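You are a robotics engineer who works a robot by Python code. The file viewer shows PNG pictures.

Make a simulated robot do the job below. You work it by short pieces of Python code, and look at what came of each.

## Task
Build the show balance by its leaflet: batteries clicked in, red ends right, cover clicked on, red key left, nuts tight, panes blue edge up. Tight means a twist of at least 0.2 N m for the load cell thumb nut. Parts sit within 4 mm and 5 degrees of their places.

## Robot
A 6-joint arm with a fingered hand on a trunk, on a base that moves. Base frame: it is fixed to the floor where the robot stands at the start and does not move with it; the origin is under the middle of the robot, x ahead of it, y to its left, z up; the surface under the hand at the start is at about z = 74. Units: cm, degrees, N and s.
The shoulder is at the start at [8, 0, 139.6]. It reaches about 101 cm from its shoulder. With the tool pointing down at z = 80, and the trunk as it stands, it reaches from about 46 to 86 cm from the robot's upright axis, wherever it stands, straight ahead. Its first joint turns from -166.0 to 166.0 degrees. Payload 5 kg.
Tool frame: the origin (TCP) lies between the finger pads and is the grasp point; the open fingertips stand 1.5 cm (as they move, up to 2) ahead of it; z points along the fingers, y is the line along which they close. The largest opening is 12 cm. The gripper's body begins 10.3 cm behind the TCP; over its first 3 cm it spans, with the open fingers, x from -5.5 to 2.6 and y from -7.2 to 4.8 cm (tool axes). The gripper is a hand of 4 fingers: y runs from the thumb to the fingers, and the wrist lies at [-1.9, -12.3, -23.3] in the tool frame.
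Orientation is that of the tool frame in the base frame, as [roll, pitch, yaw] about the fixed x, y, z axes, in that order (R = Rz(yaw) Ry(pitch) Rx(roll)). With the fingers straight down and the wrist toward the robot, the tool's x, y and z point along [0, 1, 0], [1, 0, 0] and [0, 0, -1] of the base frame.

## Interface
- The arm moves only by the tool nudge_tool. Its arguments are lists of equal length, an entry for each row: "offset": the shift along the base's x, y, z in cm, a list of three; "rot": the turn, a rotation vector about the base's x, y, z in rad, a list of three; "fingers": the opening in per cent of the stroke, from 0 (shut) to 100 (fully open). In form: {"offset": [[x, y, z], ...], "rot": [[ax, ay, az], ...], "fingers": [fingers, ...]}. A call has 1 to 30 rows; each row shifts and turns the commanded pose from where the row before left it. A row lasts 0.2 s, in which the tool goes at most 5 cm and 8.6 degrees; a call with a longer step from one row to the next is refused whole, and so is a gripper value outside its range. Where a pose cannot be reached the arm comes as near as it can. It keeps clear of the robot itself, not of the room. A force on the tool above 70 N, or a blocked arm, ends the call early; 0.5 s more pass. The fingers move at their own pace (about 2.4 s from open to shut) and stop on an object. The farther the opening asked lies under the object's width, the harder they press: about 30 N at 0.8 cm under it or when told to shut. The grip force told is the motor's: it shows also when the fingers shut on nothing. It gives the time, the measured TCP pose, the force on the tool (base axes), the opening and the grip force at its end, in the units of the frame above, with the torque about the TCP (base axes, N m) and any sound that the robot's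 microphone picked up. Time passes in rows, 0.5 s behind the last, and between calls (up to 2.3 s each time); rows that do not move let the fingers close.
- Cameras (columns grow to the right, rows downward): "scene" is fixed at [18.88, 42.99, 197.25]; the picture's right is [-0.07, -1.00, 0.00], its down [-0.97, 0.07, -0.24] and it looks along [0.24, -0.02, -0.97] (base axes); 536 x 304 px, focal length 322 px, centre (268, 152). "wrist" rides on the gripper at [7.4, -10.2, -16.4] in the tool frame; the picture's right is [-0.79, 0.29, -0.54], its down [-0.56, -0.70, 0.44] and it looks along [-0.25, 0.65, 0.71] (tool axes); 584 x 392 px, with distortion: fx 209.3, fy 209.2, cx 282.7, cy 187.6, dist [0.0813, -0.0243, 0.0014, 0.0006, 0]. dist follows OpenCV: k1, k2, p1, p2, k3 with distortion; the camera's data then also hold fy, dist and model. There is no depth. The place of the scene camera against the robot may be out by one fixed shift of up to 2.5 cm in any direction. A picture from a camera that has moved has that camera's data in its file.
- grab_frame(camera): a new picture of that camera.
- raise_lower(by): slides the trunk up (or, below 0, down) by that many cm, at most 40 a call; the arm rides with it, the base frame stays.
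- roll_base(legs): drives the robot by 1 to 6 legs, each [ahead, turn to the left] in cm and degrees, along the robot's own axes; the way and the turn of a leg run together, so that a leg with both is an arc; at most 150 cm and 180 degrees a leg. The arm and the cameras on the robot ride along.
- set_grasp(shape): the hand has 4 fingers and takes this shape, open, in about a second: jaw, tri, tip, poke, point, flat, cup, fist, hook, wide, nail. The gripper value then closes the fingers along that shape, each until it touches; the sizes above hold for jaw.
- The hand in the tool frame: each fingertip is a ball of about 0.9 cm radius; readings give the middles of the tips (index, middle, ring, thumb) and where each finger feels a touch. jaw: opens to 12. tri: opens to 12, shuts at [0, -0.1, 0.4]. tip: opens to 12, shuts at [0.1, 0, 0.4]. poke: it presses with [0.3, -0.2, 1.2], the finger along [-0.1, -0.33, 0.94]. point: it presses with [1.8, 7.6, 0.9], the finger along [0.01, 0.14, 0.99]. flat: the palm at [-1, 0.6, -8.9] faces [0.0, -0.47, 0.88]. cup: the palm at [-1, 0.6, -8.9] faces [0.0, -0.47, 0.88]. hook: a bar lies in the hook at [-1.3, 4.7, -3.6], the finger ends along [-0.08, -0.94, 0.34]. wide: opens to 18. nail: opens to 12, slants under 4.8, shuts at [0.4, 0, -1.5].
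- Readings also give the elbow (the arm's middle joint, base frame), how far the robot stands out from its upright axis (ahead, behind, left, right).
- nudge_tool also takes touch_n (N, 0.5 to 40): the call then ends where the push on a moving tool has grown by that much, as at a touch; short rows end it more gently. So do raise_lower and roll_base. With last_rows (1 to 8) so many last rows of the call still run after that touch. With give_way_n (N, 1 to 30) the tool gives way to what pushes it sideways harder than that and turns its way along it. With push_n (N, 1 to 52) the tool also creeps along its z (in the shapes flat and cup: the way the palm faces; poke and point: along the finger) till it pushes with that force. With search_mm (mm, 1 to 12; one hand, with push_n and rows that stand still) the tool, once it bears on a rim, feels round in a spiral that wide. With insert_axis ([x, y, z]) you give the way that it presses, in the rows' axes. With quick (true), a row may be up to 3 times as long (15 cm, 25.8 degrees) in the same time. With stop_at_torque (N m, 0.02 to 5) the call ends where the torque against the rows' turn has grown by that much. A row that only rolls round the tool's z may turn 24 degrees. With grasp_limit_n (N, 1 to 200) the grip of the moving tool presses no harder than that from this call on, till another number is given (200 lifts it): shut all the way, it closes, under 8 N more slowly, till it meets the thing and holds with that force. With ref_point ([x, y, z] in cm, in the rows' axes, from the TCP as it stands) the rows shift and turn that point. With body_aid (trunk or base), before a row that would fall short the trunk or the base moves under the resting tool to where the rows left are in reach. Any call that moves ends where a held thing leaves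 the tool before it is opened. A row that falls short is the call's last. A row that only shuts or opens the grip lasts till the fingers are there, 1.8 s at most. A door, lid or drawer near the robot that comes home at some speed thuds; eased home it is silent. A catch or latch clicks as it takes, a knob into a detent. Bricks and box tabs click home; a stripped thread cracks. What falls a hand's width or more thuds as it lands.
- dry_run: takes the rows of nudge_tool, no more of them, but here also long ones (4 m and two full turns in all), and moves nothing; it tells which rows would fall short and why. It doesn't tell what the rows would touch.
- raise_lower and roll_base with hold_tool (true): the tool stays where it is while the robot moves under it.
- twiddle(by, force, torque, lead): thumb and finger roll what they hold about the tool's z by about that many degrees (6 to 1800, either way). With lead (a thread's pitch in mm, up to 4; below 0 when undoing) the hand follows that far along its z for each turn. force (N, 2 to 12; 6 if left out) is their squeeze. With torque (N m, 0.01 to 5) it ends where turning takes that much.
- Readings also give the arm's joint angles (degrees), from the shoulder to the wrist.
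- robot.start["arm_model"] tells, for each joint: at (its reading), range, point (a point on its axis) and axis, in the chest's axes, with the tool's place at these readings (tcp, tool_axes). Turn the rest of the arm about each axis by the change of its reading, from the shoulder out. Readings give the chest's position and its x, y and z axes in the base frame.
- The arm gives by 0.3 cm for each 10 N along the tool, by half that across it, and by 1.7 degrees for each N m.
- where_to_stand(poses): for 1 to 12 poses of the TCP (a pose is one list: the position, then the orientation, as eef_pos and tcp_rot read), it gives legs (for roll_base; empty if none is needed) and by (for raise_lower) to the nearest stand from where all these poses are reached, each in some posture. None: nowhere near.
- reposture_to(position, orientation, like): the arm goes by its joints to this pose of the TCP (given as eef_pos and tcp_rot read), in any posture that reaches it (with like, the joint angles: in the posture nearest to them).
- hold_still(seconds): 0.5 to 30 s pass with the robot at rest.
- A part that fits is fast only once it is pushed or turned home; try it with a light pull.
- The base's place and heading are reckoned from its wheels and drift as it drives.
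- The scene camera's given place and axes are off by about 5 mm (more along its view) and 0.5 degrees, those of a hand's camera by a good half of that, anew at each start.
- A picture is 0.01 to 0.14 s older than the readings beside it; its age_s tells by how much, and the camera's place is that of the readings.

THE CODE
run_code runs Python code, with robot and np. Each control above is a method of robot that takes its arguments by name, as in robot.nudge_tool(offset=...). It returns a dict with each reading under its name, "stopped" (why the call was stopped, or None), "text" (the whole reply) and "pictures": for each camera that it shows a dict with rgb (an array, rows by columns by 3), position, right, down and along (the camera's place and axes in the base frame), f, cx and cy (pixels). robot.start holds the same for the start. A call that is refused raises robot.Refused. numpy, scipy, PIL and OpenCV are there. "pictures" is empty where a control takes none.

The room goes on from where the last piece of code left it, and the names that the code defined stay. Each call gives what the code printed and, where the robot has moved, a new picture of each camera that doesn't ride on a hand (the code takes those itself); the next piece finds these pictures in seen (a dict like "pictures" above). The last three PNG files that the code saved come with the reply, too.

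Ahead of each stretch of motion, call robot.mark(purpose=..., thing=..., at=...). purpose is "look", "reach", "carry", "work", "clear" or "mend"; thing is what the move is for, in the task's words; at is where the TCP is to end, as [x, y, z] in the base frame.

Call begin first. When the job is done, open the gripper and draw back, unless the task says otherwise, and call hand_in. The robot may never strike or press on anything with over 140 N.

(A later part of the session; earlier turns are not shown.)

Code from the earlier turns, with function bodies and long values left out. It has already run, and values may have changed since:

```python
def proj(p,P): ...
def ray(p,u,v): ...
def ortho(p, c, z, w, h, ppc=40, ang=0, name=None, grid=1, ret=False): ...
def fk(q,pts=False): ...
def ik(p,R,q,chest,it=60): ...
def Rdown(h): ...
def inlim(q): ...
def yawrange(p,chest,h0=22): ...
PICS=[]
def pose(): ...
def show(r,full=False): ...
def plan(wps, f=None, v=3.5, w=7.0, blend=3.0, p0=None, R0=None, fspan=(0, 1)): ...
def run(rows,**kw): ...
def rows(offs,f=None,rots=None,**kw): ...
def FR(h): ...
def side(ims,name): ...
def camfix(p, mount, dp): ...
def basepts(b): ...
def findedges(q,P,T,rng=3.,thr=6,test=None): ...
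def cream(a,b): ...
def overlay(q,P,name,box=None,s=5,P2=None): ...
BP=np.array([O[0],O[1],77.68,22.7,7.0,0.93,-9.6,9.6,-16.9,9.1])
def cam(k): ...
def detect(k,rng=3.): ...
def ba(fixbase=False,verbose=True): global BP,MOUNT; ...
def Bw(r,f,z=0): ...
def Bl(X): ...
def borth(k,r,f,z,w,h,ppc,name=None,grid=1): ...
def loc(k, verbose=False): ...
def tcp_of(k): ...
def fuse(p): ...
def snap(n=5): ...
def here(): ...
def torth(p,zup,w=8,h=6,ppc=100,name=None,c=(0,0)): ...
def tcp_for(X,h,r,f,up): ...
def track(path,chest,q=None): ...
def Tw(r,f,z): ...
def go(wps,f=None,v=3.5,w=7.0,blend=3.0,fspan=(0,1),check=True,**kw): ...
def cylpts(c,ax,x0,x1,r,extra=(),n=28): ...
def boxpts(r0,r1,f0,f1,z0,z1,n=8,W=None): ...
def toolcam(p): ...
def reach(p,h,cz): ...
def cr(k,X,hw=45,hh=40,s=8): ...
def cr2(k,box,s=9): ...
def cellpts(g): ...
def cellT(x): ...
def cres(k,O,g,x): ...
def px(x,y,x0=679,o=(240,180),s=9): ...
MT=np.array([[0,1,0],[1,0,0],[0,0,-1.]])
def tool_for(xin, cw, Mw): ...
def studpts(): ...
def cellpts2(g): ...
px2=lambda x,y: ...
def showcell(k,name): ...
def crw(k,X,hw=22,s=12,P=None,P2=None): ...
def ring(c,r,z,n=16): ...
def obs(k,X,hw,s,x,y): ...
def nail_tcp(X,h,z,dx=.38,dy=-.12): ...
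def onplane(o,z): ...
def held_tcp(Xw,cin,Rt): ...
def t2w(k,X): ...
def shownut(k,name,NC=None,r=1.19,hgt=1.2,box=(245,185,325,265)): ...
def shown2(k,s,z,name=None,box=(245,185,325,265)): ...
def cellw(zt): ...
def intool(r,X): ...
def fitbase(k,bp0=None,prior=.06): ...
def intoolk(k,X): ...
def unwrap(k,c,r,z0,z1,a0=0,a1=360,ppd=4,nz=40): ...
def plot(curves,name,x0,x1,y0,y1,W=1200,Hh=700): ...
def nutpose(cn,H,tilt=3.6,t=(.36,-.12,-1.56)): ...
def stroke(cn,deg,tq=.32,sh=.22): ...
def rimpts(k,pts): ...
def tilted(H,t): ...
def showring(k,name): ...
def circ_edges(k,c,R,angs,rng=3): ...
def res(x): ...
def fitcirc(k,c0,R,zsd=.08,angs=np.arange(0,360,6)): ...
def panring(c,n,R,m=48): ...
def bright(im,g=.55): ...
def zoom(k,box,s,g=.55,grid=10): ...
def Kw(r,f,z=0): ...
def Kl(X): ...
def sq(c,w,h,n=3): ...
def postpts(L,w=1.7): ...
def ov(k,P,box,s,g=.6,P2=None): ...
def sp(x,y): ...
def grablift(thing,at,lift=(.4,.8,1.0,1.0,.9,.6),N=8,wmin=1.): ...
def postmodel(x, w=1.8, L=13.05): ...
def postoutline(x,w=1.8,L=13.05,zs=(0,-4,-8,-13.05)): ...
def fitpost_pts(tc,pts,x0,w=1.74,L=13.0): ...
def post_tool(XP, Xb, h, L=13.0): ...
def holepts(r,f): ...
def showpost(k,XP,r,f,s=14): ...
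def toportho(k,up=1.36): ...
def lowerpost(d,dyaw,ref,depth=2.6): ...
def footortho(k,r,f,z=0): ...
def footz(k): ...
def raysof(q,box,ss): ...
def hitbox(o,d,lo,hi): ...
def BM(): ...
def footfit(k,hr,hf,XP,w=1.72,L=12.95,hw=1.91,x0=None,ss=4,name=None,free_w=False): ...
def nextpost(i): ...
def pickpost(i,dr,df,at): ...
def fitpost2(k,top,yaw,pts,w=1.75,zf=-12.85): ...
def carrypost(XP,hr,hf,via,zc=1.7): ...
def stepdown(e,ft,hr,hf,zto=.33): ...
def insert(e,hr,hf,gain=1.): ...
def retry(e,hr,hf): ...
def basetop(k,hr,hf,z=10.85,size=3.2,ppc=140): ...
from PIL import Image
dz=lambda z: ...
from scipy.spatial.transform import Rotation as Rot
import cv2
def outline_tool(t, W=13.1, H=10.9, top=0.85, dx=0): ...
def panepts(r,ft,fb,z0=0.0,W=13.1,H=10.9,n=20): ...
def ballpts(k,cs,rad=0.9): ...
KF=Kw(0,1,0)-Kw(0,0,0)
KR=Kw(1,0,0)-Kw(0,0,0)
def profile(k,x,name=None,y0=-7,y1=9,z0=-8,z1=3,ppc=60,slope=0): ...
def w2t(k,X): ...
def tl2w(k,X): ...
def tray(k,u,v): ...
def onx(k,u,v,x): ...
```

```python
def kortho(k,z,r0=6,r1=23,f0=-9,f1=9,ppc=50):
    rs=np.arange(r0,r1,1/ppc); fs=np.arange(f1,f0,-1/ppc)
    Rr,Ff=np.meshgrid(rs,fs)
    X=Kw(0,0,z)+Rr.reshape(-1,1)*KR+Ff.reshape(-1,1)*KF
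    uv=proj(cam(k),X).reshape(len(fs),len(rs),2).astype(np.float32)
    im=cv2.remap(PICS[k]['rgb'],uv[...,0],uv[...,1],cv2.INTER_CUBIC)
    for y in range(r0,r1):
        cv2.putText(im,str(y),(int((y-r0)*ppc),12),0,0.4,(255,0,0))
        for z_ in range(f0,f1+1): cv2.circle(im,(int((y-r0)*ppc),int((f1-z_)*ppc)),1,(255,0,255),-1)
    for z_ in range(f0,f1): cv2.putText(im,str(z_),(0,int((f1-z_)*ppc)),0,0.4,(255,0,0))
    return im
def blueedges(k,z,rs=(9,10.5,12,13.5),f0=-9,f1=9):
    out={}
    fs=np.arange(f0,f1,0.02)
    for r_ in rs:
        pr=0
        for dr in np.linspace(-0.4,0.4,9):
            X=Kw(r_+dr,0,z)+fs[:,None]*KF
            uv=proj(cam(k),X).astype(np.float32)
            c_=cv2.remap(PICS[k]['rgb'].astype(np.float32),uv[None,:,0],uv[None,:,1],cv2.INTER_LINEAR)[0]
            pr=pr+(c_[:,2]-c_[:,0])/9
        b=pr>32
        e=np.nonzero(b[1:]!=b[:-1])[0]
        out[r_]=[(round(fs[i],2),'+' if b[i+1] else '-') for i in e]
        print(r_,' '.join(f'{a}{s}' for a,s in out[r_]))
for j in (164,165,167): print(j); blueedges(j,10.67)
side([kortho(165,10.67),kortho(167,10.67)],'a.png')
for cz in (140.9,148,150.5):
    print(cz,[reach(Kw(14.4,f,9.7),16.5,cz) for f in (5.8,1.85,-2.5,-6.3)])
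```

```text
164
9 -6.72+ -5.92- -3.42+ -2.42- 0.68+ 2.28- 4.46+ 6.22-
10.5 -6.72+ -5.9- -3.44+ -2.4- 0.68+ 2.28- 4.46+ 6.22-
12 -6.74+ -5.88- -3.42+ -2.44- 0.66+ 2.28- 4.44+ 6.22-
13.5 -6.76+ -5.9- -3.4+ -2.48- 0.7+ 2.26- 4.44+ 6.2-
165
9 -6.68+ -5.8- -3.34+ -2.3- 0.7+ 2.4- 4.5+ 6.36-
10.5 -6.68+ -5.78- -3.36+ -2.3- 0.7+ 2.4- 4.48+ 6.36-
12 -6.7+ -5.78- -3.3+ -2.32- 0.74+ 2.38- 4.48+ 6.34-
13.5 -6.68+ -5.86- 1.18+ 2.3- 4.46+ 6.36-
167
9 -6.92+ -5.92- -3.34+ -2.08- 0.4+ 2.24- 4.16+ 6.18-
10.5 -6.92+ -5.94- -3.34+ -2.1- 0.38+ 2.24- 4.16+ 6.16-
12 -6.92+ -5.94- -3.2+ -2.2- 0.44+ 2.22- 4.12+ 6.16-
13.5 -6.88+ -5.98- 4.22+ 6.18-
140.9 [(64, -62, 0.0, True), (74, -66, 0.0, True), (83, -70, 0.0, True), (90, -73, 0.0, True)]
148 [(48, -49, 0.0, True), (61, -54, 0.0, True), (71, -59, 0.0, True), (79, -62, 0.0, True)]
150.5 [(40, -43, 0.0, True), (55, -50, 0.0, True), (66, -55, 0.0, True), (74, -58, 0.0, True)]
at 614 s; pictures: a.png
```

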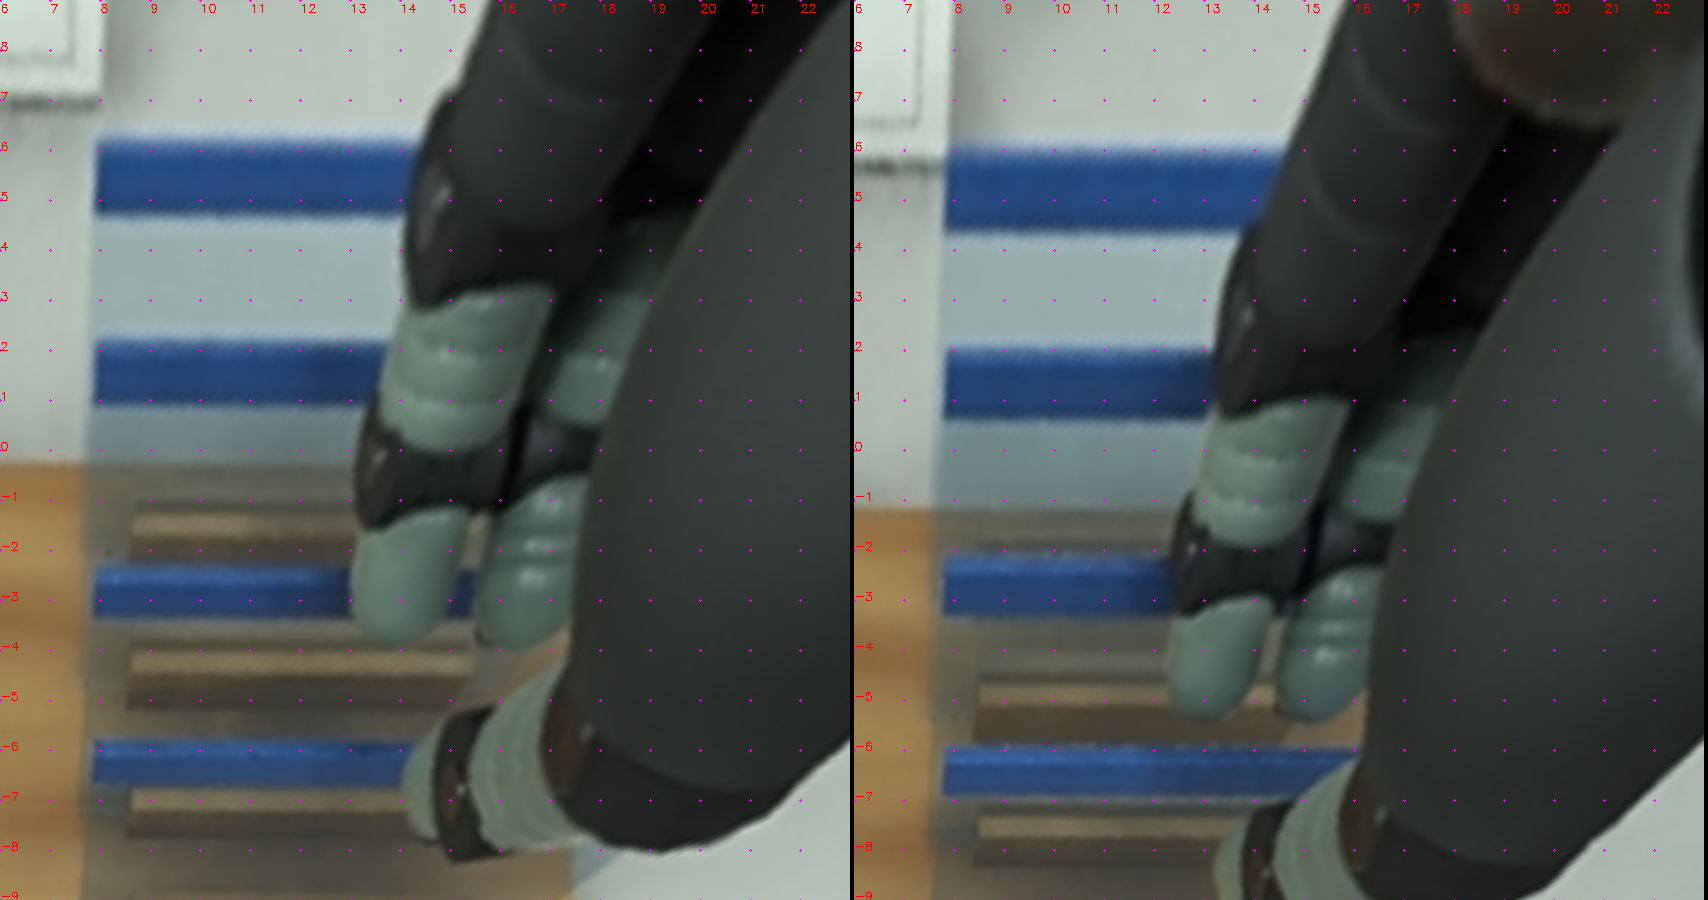

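```python
tg=Kw(14.33,5.95-0.2,0); tg[2]=84.5
robot.mark(purpose='mend',thing='first pane',at=tg.round(1).tolist())
p0,R0=here()
hv=tg.copy(); hv[2]=87.7
r=go([(p0+dz(2.4),R0),(hv+dz(0.7),Rdown(17)),(hv,Rdown(17))],f=14,v=2.5,blend=1.0,fspan=(0.3,0.6))
snap(7);k=len(PICS)-1
print(Kl(PICS[k]['tp']),PICS[k]['tips'])
blueedges(k,10.67)
side([zoom(k,(170,160,330,330),6,g=0.8),kortho(k,10.67,f0=-4,f1=12)],'a.png')
```

```text
t616.0 pos [77.7, -2.07, 87.73] h 17.1 z [-0.008, 0.003, -1.0] F [-0.3, -0.5, -0.2] M [-0.02, 0.02, -0.02] w 1.91 gf 0.2 stop: None
    fingertips: [[1.18, 1.62, 0.45], [-1.13, 1.79, 0.43], [-3.25, -0.76, -6.53], [0.0, -1.91, 0.37]]
    joints allow a turn about the tool's z of: [100.0, -50.0]
pic 168
[14.38   5.788 12.935] [[1.18, 1.62, 0.45], [-1.13, 1.79, 0.43], [-3.25, -0.76, -6.53], [0.0, -1.91, 0.37]]
9 -6.12+ -5.8- -2.7+ -2.36- 1.56+ 2.2- 5.32+ 6.26-
10.5 -6.12+ -5.84- -2.72+ -2.36- 1.52+ 2.2- 5.3+ 6.26-
12 -6.12+ -5.84- -2.7+ -2.38- 1.52+ 2.18- 5.3+ 6.26-
13.5 -2.72+ -2.38- 1.56+ 2.16- 5.3+ 6.24-
at 616 s; pictures: scene, a.png
```

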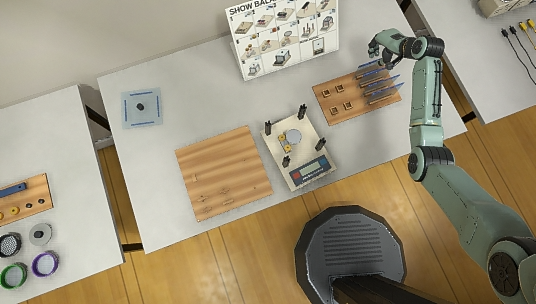

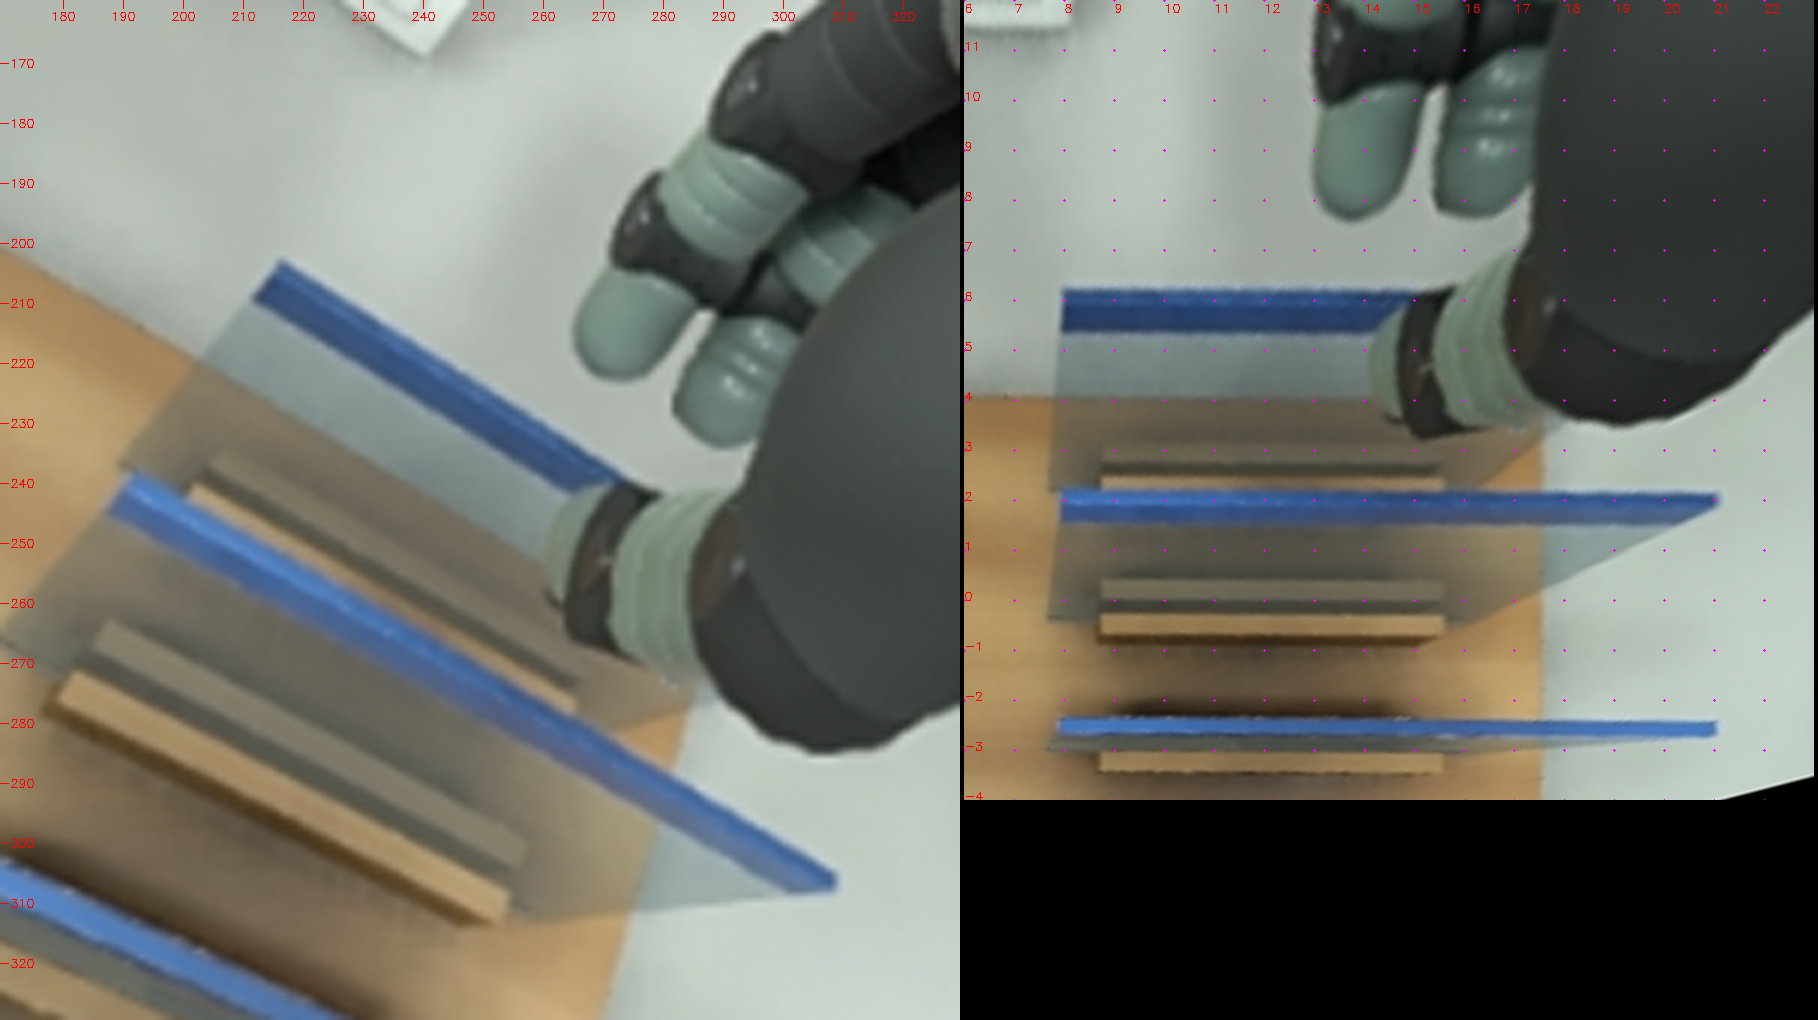

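```python
robot.mark(purpose='reach',thing='first pane',at=tg.round(1).tolist())
d=0.14*KF+0.1*KR
r=rows([d/2+dz(-0.3),d/2+dz(-0.5),dz(-0.5),dz(-0.5),dz(-0.5),dz(-0.5),dz(-0.35)],14,touch_n=3)
snap(5);k=len(PICS)-1
print(Kl(PICS[k]['tp']))
side([zoom(k,(170,150,330,310),6,g=0.8)],'a.png')
```

```text
t617.8 pos [77.94, -2.18, 84.49] h 17.1 z [-0.008, 0.003, -1.0] F [0.5, 0.2, -0.4] M [-0.01, 0.0, -0.03] w 1.91 gf 0.0 stop: None
    fingertips: [[1.18, 1.62, 0.45], [-1.13, 1.79, 0.43], [-3.25, -0.76, -6.53], [0.0, -1.91, 0.37]]
    joints allow a turn about the tool's z of: [100.0, -40.0]
pic 169
[14.557  5.954  9.72 ]
at 618 s; pictures: scene, a.png
```

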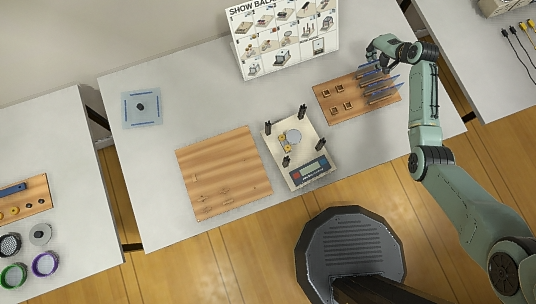

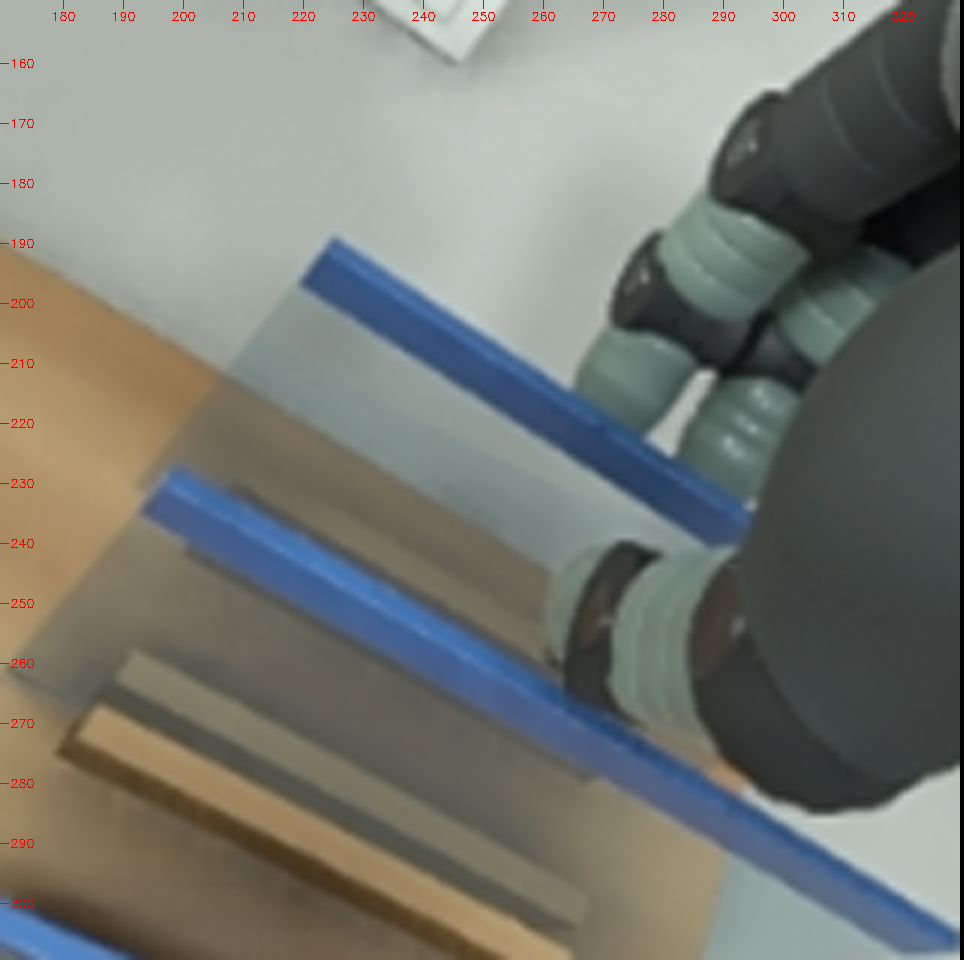

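```python
r=rows([dz(0)]*4,0,grasp_limit_n=15)
snap(5);k=len(PICS)-1
side([zoom(k,(170,150,330,310),6,g=0.8)],'a.png')
```

```text
t620.0 pos [77.95, -2.17, 84.5] h 17.1 z [-0.007, 0.003, -1.0] F [0.9, 1.2, -0.2] M [0.03, 0.0, 0.01] w 0.09 gf 14.8 stop: None
    mean force: [0.12, 0.14, 0.07]
    fingertips: [[1.12, 0.74, 0.52], [-1.19, 0.66, 0.43], [-3.34, -0.71, -7.63], [0.0, -0.99, 0.38]]
    touch: [[1.06, 0.08, 0.4], [-1.24, 0.15, 0.47], -, [-0.1, -0.18, 0.32]]
    joints allow a turn about the tool's z of: [100.0, -40.0]
pic 170
at 620 s; pictures: scene, a.png
```

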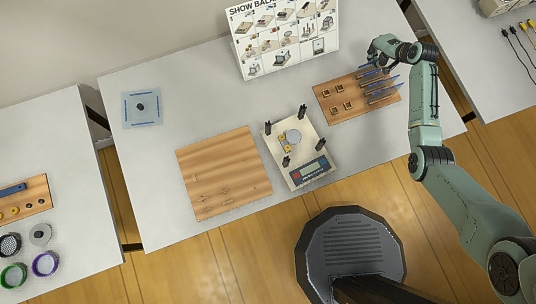

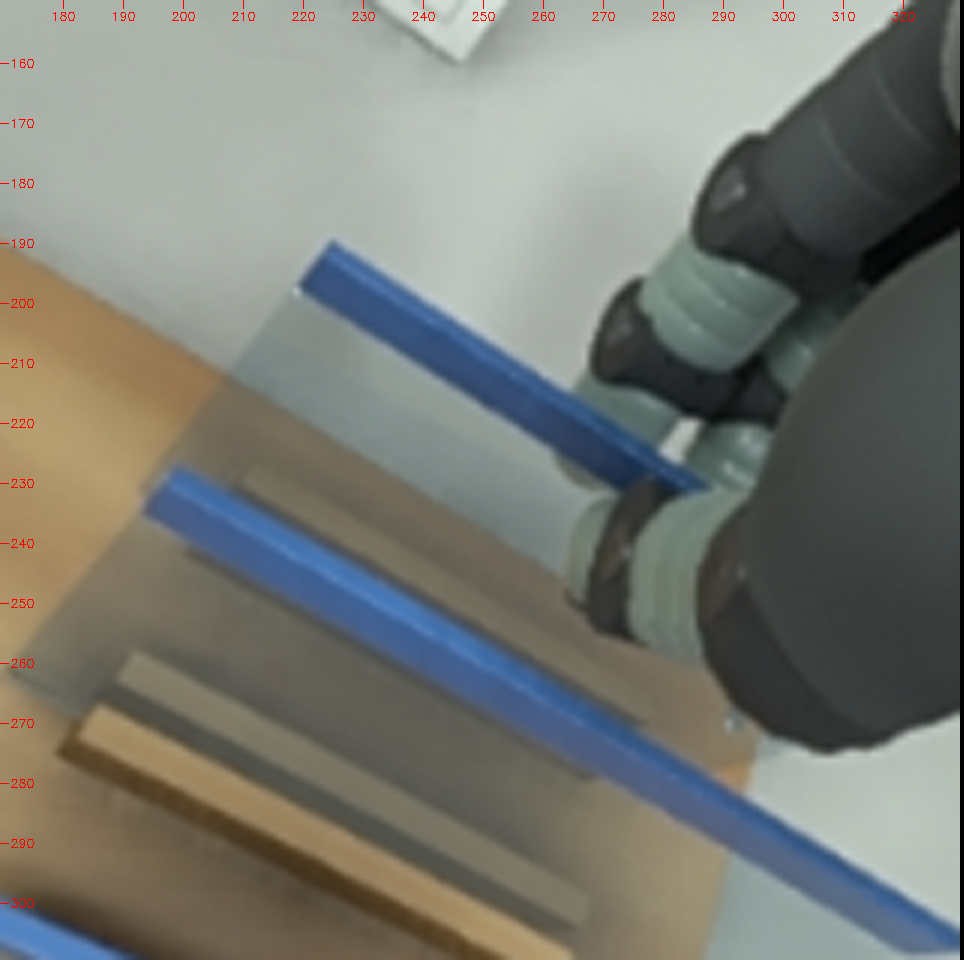

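```python
p0,R0=here()
robot.mark(purpose='carry',thing='first pane',at=(p0+dz(9.5)).round(1).tolist())
r=robot.raise_lower(by=9.5);show(r)
print(r['chest position'])
snap(7);k=len(PICS)-1
side([zoom(k,(160,160,340,320),6,g=0.8)],'a.png')
```

```text
t621.7 pos [77.98, -2.22, 93.89] h 17.1 z [-0.006, 0.002, -1.0] F [-0.2, 0.2, -0.1] M [-0.03, 0.0, 0.0] w 0.1 gf 15.1 stop: None
    fingertips: [[1.12, 0.74, 0.52], [-1.19, 0.66, 0.43], [-3.35, -0.35, -7.8], [0.0, -0.99, 0.38]]
    touch: [[1.08, 0.05, 0.28], [-1.16, 0.17, 0.43], -, [-0.01, -0.22, 0.31]]
[0.1, -0.08, 150.2]
pic 171
at 622 s; pictures: scene, a.png
```

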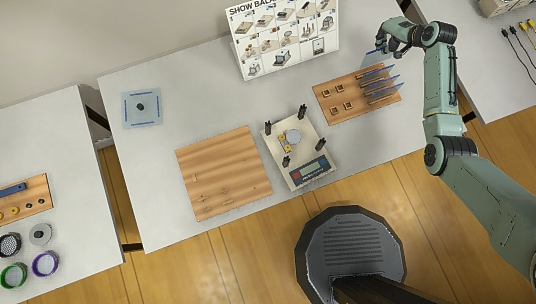

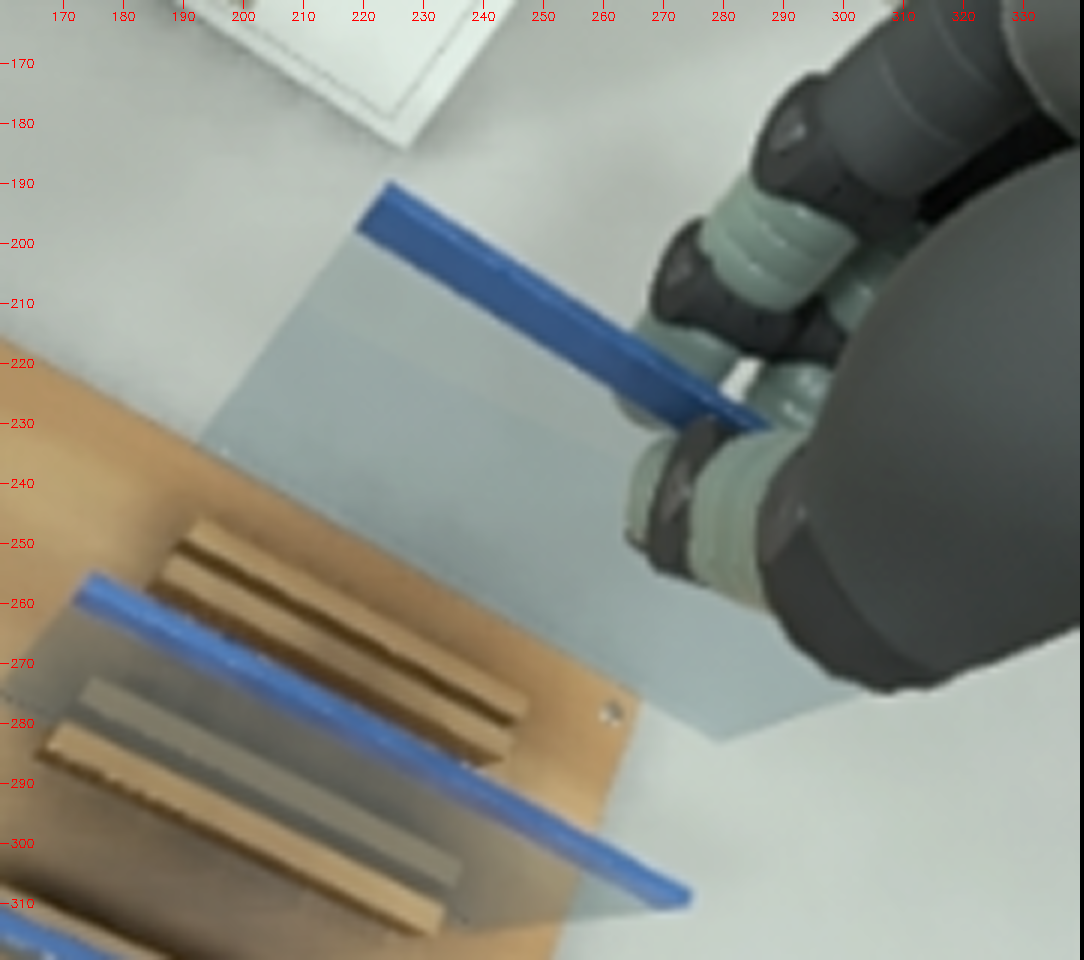

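```python
from scipy.optimize import least_squares
from scipy.ndimage import map_coordinates, gaussian_filter
from matplotlib.path import Path as MPath
```

```text
Traceback (most recent call last):
  File "code221", line 3, in <module>
    from matplotlib.path import Path as MPath
ModuleNotFoundError: No module named 'matplotlib'
at 622 s; pictures: none, as the robot has not moved
```

```python
from scipy.optimize import least_squares
from scipy.ndimage import map_coordinates, gaussian_filter
HM=np.zeros((392,584),np.uint8)
cv2.fillPoly(HM,[np.array([(258,222),(262,212),(268,196),(284,172),(330,135),(584,135),(584,392),(420,392),(380,262),(312,279),(296,277),(282,264),(268,258),(260,250),(260,234)],np.int32)],1)
PW,PH,PT=13.1,10.75,0.3
def panetf(x):
    Rm=Rot.from_rotvec(np.radians(x[3:6])).as_matrix()
    return lambda P:(Rm@np.atleast_2d(P).T).T+x[:3]
def paneedges(W=None,H=None):
    W=W or PW;H=H or PH;t=PT/2
    # (a,b) in pane frame: x left, y far, z down; origin top centre
    return dict(top=((-W/2,t,0),(W/2,t,0)),left=((W/2,0,0),(W/2,0,H)),bot=((W/2,-t,H),(-W/2,-t,H)),right=((-W/2,-t,H),(-W/2,-t,0)))
def lum(k): return (PICS[k]['rgb'].astype(float)@[0.3,0.59,0.11])
def panemeas(k,x,W=None,H=None,sr=2.5,n=40,bad=None):
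    L=lum(k); C=cam(k); T=panetf(x); out=[]
    cen=proj(C,tl2w(k,T([0,0,5]))).ravel()
    for nm,(a,b) in paneedges(W,H).items():
        a=np.array(a,float);b=np.array(b,float)
        ss=np.linspace(0.04,0.96,n)
        uv=proj(C,tl2w(k,T(a+(b-a)*ss[:,None]))); uv2=proj(C,tl2w(k,T(a+(b-a)*(ss[:,None]+0.01))))
        for s,u,u2 in zip(ss,uv,uv2):
            if HM[int(u[1]),int(u[0])]: continue
            if bad is not None and bad[int(u[1]),int(u[0])]: continue
            t=(u2-u)/np.linalg.norm(u2-u); nn=np.array([-t[1],t[0]])
            if nn@(u-cen)<0: nn=-nn
            ds=np.arange(-sr-1.5,sr+1.51,0.1)
            pr=np.mean([map_coordinates(L,[(u[1]+ds*nn[1]+j*t[1]),(u[0]+ds*nn[0]+j*t[0])],order=3,mode='nearest',prefilter=False) for j in (-1,0,1)],0)
            g=np.gradient(pr,0.1); m=np.abs(ds)<=sr
            i=np.argmax(np.where(m,g,-1e9))
            if abs(ds[i])>sr-0.15 or g[i]<2.0: continue
            ratio=pr[max(i-15,0)]/pr[min(i+15,len(pr)-1)]
            out.append((nm,s,u+ds[i]*nn,nn,g[i],ratio))
    return out
def fitpane(k,x0,zb=None,it=3,bad=None,name=None,free=False,y0=-0.04,verbose=True,sz=0.03):
    x=np.array(list(x0[:6])+[PW,PH],float); C=cam(k)
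    for i in range(it):
        ms=panemeas(k,x[:6],x[6],x[7],sr=3.0 if i==0 else 1.5,bad=bad)
        ms=[m for m in ms if (m[0]=='top' or m[1]<0.1 and m[0]=='left' or 0.72<m[5]<0.96)]
        def res(x):
            E=paneedges(x[6],x[7]);T=panetf(x[:6])
            P=np.array([np.array(E[m[0]][0])*(1-m[1])+np.array(E[m[0]][1])*m[1] for m in ms])
            uv=proj(C,tl2w(k,T(P)))
            r=[(u-m[2])@m[3]/0.25 for u,m in zip(uv,ms)]
            pin=T([0,0,1.3])[0]
            r+=[(pin[1]-y0)/0.06,(x[6]-PW)/(0.3 if free else 0.01),(x[7]-PH)/(0.3 if free else 0.01)]
            if zb is not None: r.append((T([0,0,x[7]])[0][2]-zb)/sz)
            return np.array(r)
        s=least_squares(res,x,loss='soft_l1'); x=s.x
    T=panetf(x[:6]); cl,cr_=T([x[6]/2,0,x[7]])[0],T([-x[6]/2,0,x[7]])[0]
    if verbose: print('pane',k,x.round(2),'n',{e:sum(m[0]==e for m in ms) for e in ('top','left','bot','right')},'rms %.2f'%(0.25*np.sqrt(np.mean(s.fun[:len(ms)]**2))),'\n  bottom L',cl.round(2),'R',cr_.round(2))
    if name:
        box=(170,170,320,300);sc=8
        im=np.ascontiguousarray(cv2.resize(bright(PICS[k]['rgb'],0.8)[box[1]:box[3],box[0]:box[2]],None,fx=sc,fy=sc,interpolation=cv2.INTER_CUBIC))
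        for m in ms: cv2.circle(im,tuple(((m[2]-box[:2]+0.5)*sc).astype(int)),2,(255,0,0),-1)
        for a,b in paneedges(x[6],x[7]).values():
            for u in proj(C,tl2w(k,T(np.linspace(a,b,25)))): cv2.circle(im,tuple(((u-box[:2]+0.5)*sc).astype(int)),1,(255,255,0),-1)
        side([im],name)
    return x
x=fitpane(171,[0.05,-0.04,-1.0,0,0,0],free=True,name='a.png')
x=fitpane(171,x,zb=9.7,free=True)
x=fitpane(171,x,free=False)
```

```text
pane 171 [ 0.16  0.63 -0.13 30.86  1.1  -2.19 12.87 10.81] n {'top': 12, 'left': 29, 'bot': 5, 'right': 1} rms 0.28 
  bottom L [ 6.67 -5.11  8.96] R [-6.18 -4.71  9.33]
pane 171 [ 0.14  0.59 -0.06 28.68  0.18  0.27 12.87 11.13] n {'top': 13, 'left': 30, 'bot': 7, 'right': 1} rms 0.27 
  bottom L [ 6.62 -4.71  9.69] R [-6.24 -4.78  9.71]
pane 171 [-0.    1.07  0.65 32.67  0.63 -0.45 13.1  10.75] n {'top': 13, 'left': 31, 'bot': 6, 'right': 1} rms 0.29 
  bottom L [ 6.63 -4.76  9.61] R [-6.46 -4.7   9.78]
at 622 s; pictures: a.png
```

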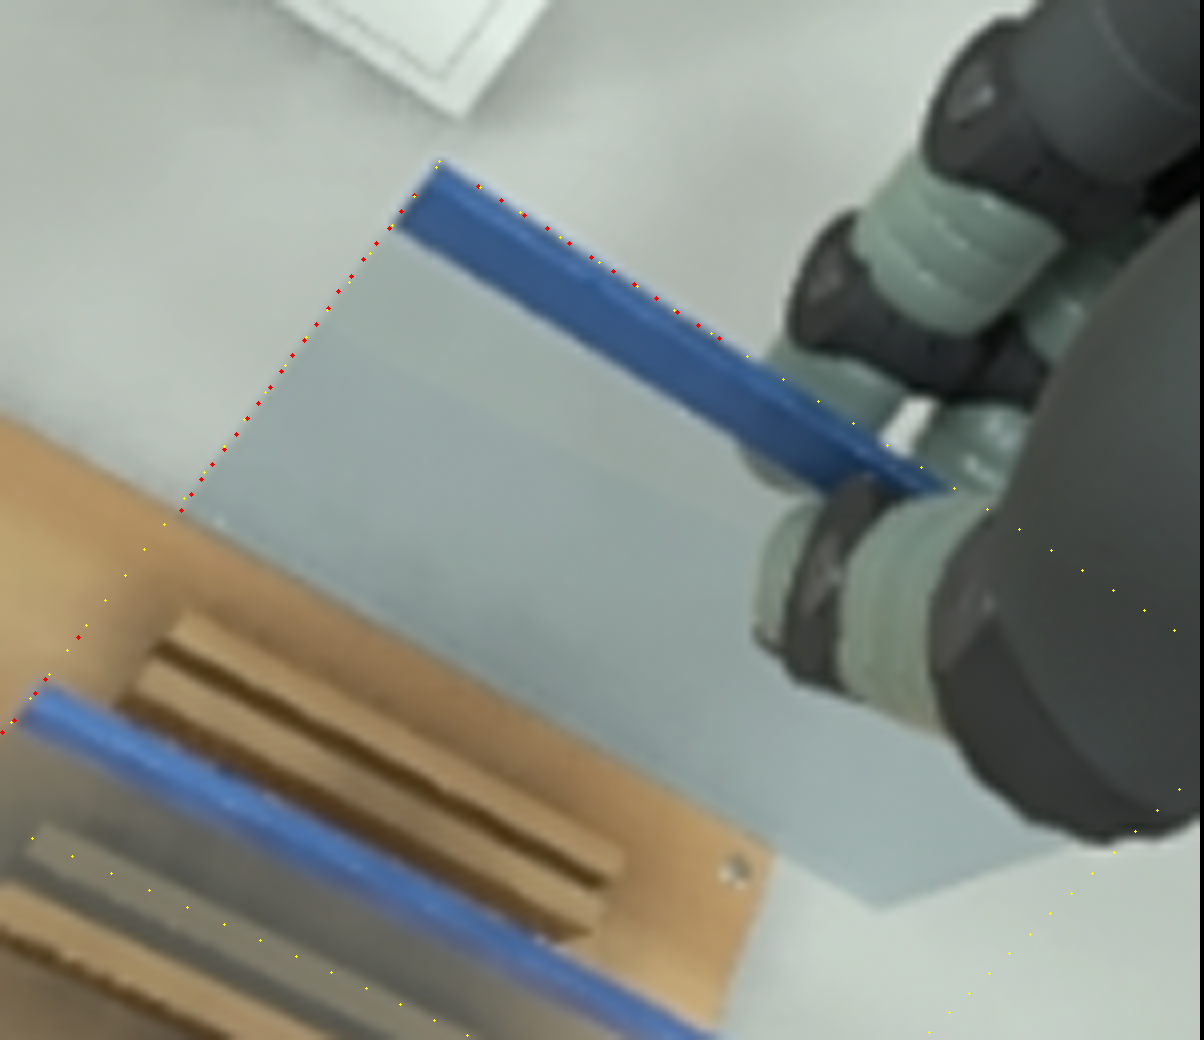

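```python
def ony(k,u,v,y):
    o,d=tray(k,u,v); return o+d*(y-o[1])/d[1]
def onzt(k,u,v,z):
    o,d=tray(k,u,v); return o+d*(z-o[2])/d[2]
print(onzt(171,191.8,233.5,9.7),onzt(171,279.5,283.4,9.7),onzt(171,224.5,189.6,-1.0))
for m in panemeas(171,np.array([0.0,-0.04,-1.0,0,0,0]),sr=3):
    if m[0] in('bot','right'): print(m[0],round(m[1],2),m[2].round(1),round(m[4],1),round(m[5],2))
```

```text
[ 6.392 -0.553  9.7  ] [-6.817 -0.61   9.7  ] [ 6.625  0.079 -1.   ]
bot 0.06 [198.1 234.6] 3.3 1.05
at 622 s; pictures: none, as the robot has not moved
```

```python
def fitpane(k,x0,zb=None,it=3,bad=None,name=None,free=False,y0=-0.04,verbose=True,sz=0.03,sr0=2.5):
    x=np.array(list(x0[:6])+[PW,PH],float); C=cam(k); xi=x.copy()
    for i in range(it):
        ms=panemeas(k,x[:6],x[6],x[7],sr=sr0 if i==0 else 1.3,bad=bad)
        ms=[m for m in ms if (m[0]=='top' or m[1]<0.1 and m[0]=='left' or 0.72<m[5]<0.96)]
        def res(x):
            E=paneedges(x[6],x[7]);T=panetf(x[:6])
            P=np.array([np.array(E[m[0]][0])*(1-m[1])+np.array(E[m[0]][1])*m[1] for m in ms])
            uv=proj(C,tl2w(k,T(P)))
            r=[(u-m[2])@m[3]/0.25 for u,m in zip(uv,ms)]
            pin=T([0,0,1.3])[0]
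            r+=[(pin[1]-y0)/0.06,(x[6]-PW)/(0.3 if free else 0.01),(x[7]-PH)/(0.3 if free else 0.01)]
            r+=list((x[3:6]-xi[3:6])/2.0)
            if zb is not None: r.append((T([0,0,x[7]])[0][2]-zb)/sz)
            return np.array(r)
        s=least_squares(res,x,loss='soft_l1'); x=s.x
    T=panetf(x[:6]); cl,cr_=T([x[6]/2,0,x[7]])[0],T([-x[6]/2,0,x[7]])[0]
    if verbose: print('pane',k,x.round(2),'n',{e:sum(m[0]==e for m in ms) for e in ('top','left','bot','right')},'rms %.2f'%(0.25*np.sqrt(np.mean(s.fun[:len(ms)]**2))),'\n  bottom L',cl.round(2),'R',cr_.round(2))
    if name:
        box=(170,170,320,300);sc=8
        im=np.ascontiguousarray(cv2.resize(bright(PICS[k]['rgb'],0.8)[box[1]:box[3],box[0]:box[2]],None,fx=sc,fy=sc,interpolation=cv2.INTER_CUBIC))
        for m in ms: cv2.circle(im,tuple(((m[2]-box[:2]+0.5)*sc).astype(int)),2,(255,0,0),-1)
        for a,b in paneedges(x[6],x[7]).values():
            for u in proj(C,tl2w(k,T(np.linspace(a,b,25)))): cv2.circle(im,tuple(((u-box[:2]+0.5)*sc).astype(int)),1,(255,255,0),-1)
        side([im],name)
    return x
x=fitpane(171,[0.05,0,-1.0,2.3,-1.3,0.2],zb=9.7,free=True,name='a.png')
x=fitpane(171,x,free=True)
x=fitpane(171,x,free=False)
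```

```text
pane 171 [ 0.09  0.02 -0.97  2.85 -1.33  0.23 13.12 10.69] n {'top': 12, 'left': 39, 'bot': 6, 'right': 14} rms 0.08 
  bottom L [ 6.4  -0.49  9.85] R [-6.72 -0.54  9.55]
pane 171 [ 0.08  0.02 -0.95  2.77 -1.34  0.33 13.12 10.7 ] n {'top': 12, 'left': 39, 'bot': 6, 'right': 14} rms 0.08 
  bottom L [ 6.39 -0.46  9.89] R [-6.73 -0.53  9.58]
pane 171 [ 0.09 -0.02 -1.03  2.66 -1.33  0.2  13.1  10.75] n {'top': 12, 'left': 39, 'bot': 6, 'right': 14} rms 0.08 
  bottom L [ 6.39 -0.5   9.85] R [-6.7  -0.54  9.55]
at 622 s; pictures: a.png
```

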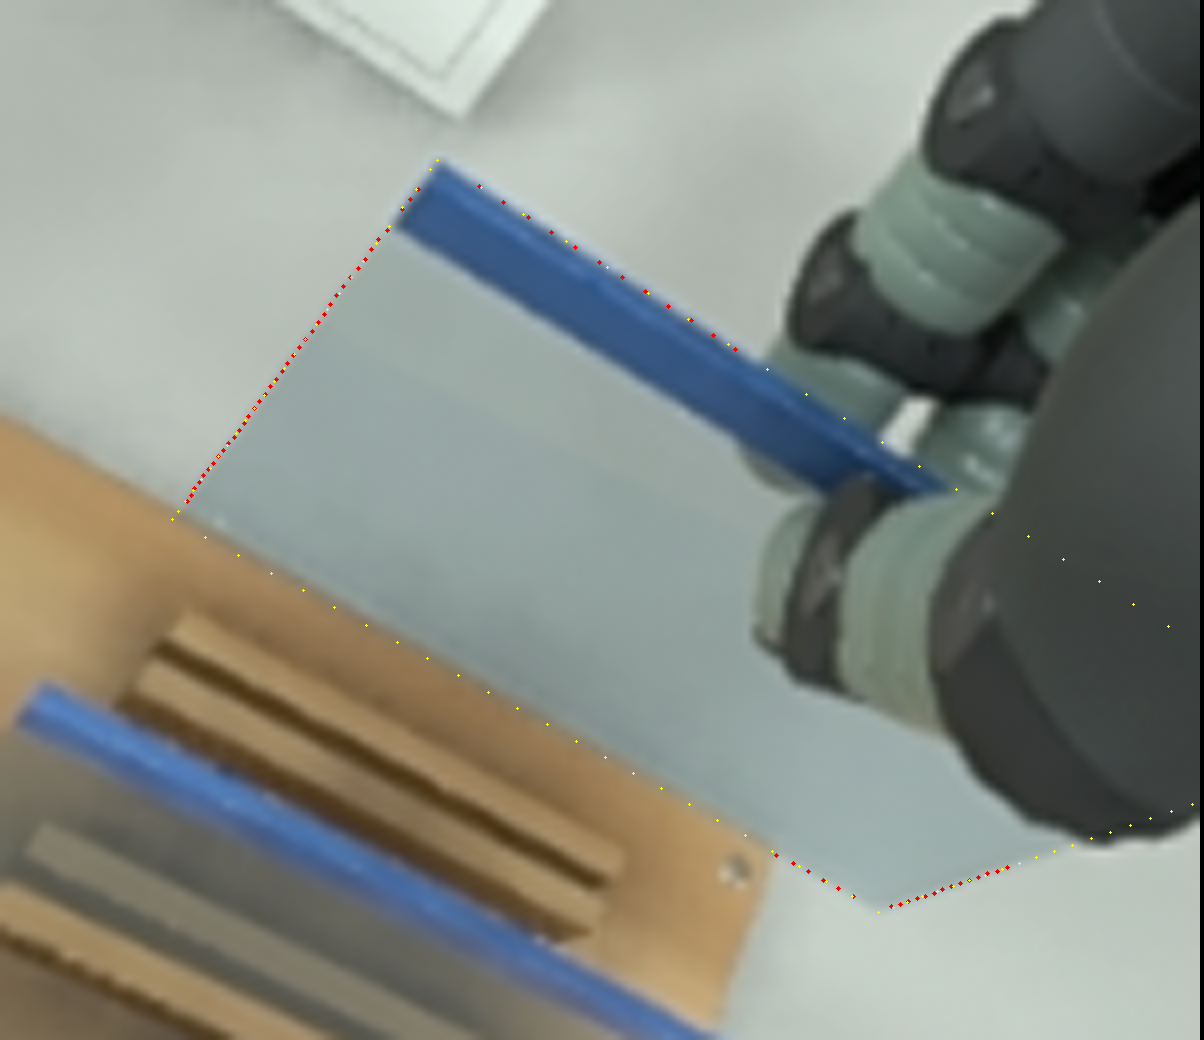

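```python
PW,PH=13.12,10.7
XG=fitpane(171,x,zb=9.7)
def pane_tcp(XG,Xbot,h,tilt=0.0):
    # Xbot: world place of the middle of the bottom edge; tilt<0: left (+x) corner lower
    Rp=Rdown(h)@Rot.from_rotvec([0,np.radians(tilt),0]).as_matrix()
    Rin=Rot.from_rotvec(np.radians(XG[3:6])).as_matrix()
    Rt=Rp@Rin.T
    b=panetf(XG)([0,0,PH])[0]
    return Xbot-Rt@b,Rt
pt,Rt=pane_tcp(XG,Bw(0,7,11+1.3),BP[3],-2.2)
print(pt,Rt[:,2])
p0,R0=here()
robot.mark(purpose='carry',thing='first pane',at=(pt-dz(12.3)).round(1).tolist())
w1=p0+dz(4.0)-3*KR
w2=p0+(pt-p0)*0.55; w2[2]=pt[2]+1.2
r=go([(w1,R0),(w2,Rt),(pt+dz(0.8),Rt),(pt,Rt)],f=0,v=3.0,blend=2.0)
snap(9);k=len(PICS)-1
loc(k)
XG2=fitpane(k,XG,name='a.png')
Image.fromarray(PICS[k]['rgb']).resize((1168,784),Image.BICUBIC).save('w.png')
```

```text
pane 171 [ 0.08  0.01 -0.98  2.84 -1.31  0.2  13.12 10.7 ] n {'top': 12, 'left': 39, 'bot': 6, 'right': 14} rms 0.08 
  bottom L [ 6.4  -0.5   9.86] R [-6.72 -0.54  9.55]
[57.154 33.845 99.979] [ 0.052  0.005 -0.999]
t625.5 pos [56.99, 33.83, 100.08] h 23.3 z [0.054, 0.002, -0.999] F [-0.1, -0.9, -0.1] M [0.01, -0.01, -0.01] w 0.1 gf 15.2 stop: None
    fingertips: [[1.03, 0.69, 0.38], [-1.1, 0.73, 0.37], [-3.35, -0.35, -7.8], [0.0, -0.99, 0.38]]
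    touch: [[1.22, 0.0, 0.4], [-1.14, 0.06, 0.34], -, [0.0, -0.22, 0.29]]
    joints allow a turn about the tool's z of: [90.0, -160.0]
pic 172
loc 172 [ 0.062 -0.027  0.107 -0.031 -0.025 -0.002] 39 rms 0.49
pane 172 [ 0.12 -0.41 -1.65  2.29  0.4  -1.54 13.12 10.7 ] n {'top': 11, 'left': 33, 'bot': 34, 'right': 1} rms 0.11 
  bottom L [ 6.75 -1.01  8.99] R [-6.37 -0.66  9.09]
at 625 s; pictures: scene, a.png, w.png
```

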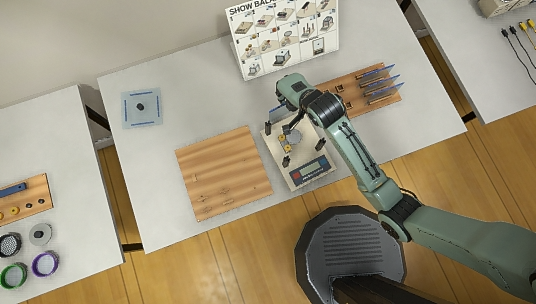

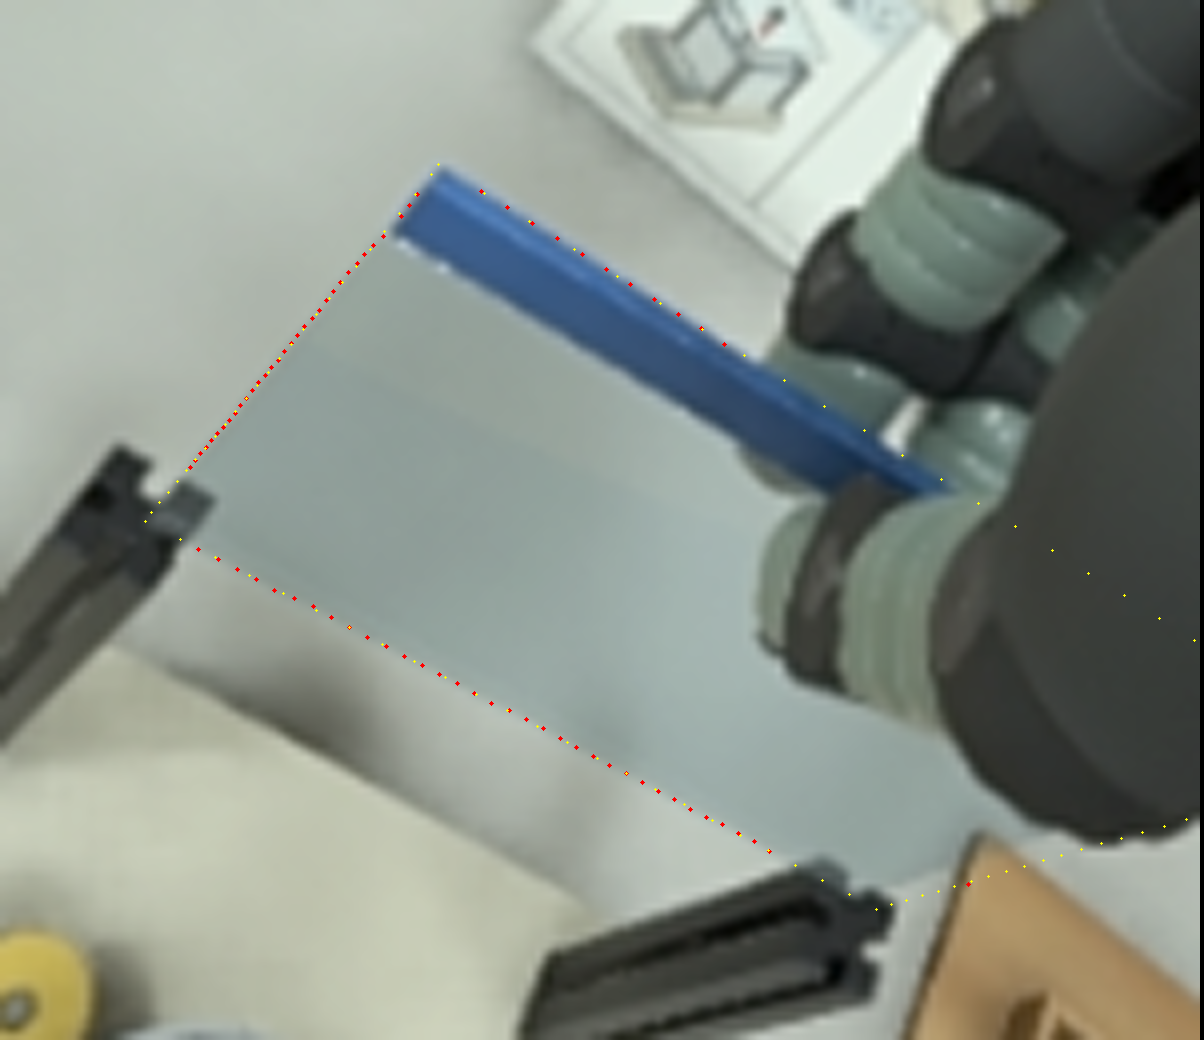

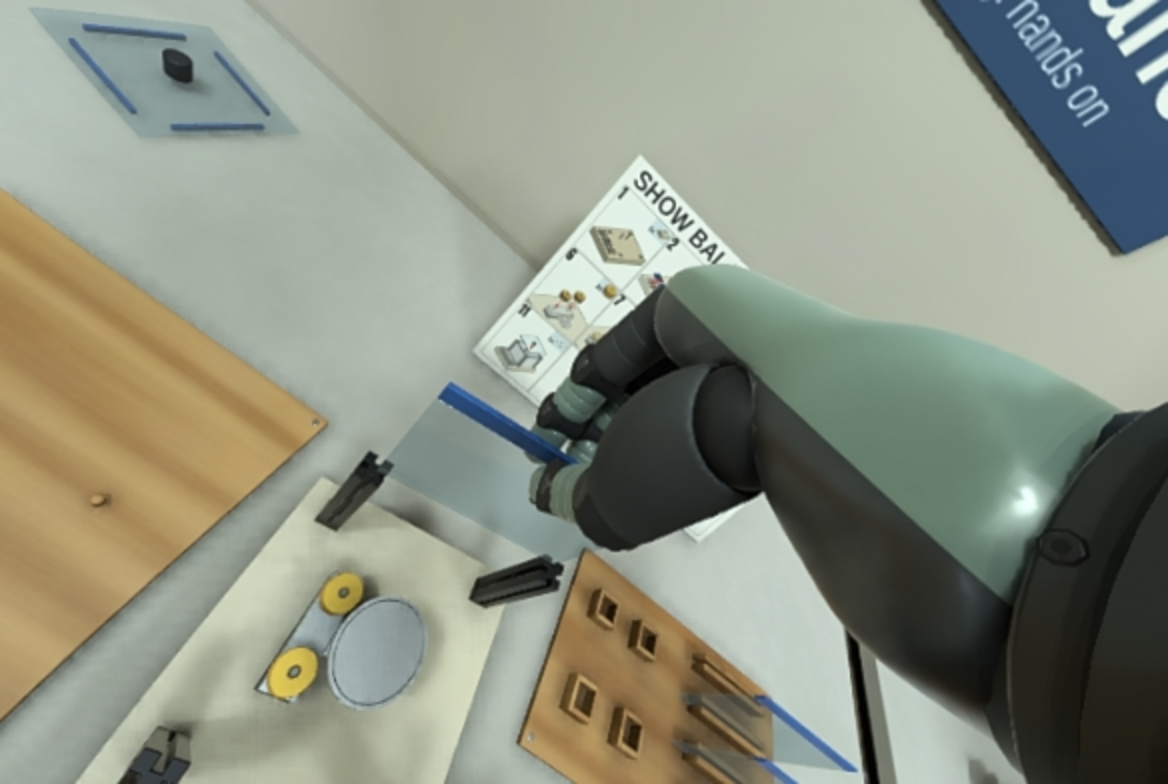

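```python
XG2=fitpane(k,[0.08,0,-0.98,2.8,0.9,0],zb=9.72,sz=0.1,name='a.png')
XG2=fitpane(k,XG2,zb=9.72,sz=0.1)
def cornersB(k,X):
    T=panetf(X); return Bl(tl2w(k,T([PW/2,0,PH])[0])),Bl(tl2w(k,T([-PW/2,0,PH])[0])),Bl(tl2w(k,T([0,0,0])[0]))
print(cornersB(k,XG2))
side([borth(k,-7,7,11.0,4,4,120),borth(k,7,7,11.0,4,4,120)],'b.png')
```

```text
pane 172 [ 0.09  0.06 -0.94  3.46  0.58 -1.66 13.12 10.7 ] n {'top': 12, 'left': 33, 'bot': 35, 'right': 6} rms 0.09 
  bottom L [ 6.74 -0.78  9.67] R [-6.37 -0.4   9.82]
pane 172 [ 0.09  0.05 -0.94  3.45  0.57 -1.65 13.12 10.7 ] n {'top': 12, 'left': 33, 'bot': 35, 'right': 6} rms 0.10 
  bottom L [ 6.74 -0.78  9.67] R [-6.37 -0.4   9.81]
(array([-6.913,  6.613, 12.435]), array([ 6.199,  7.039, 12.572]), array([-0.472,  6.927, 23.202]))
at 625 s; pictures: a.png, b.png
```

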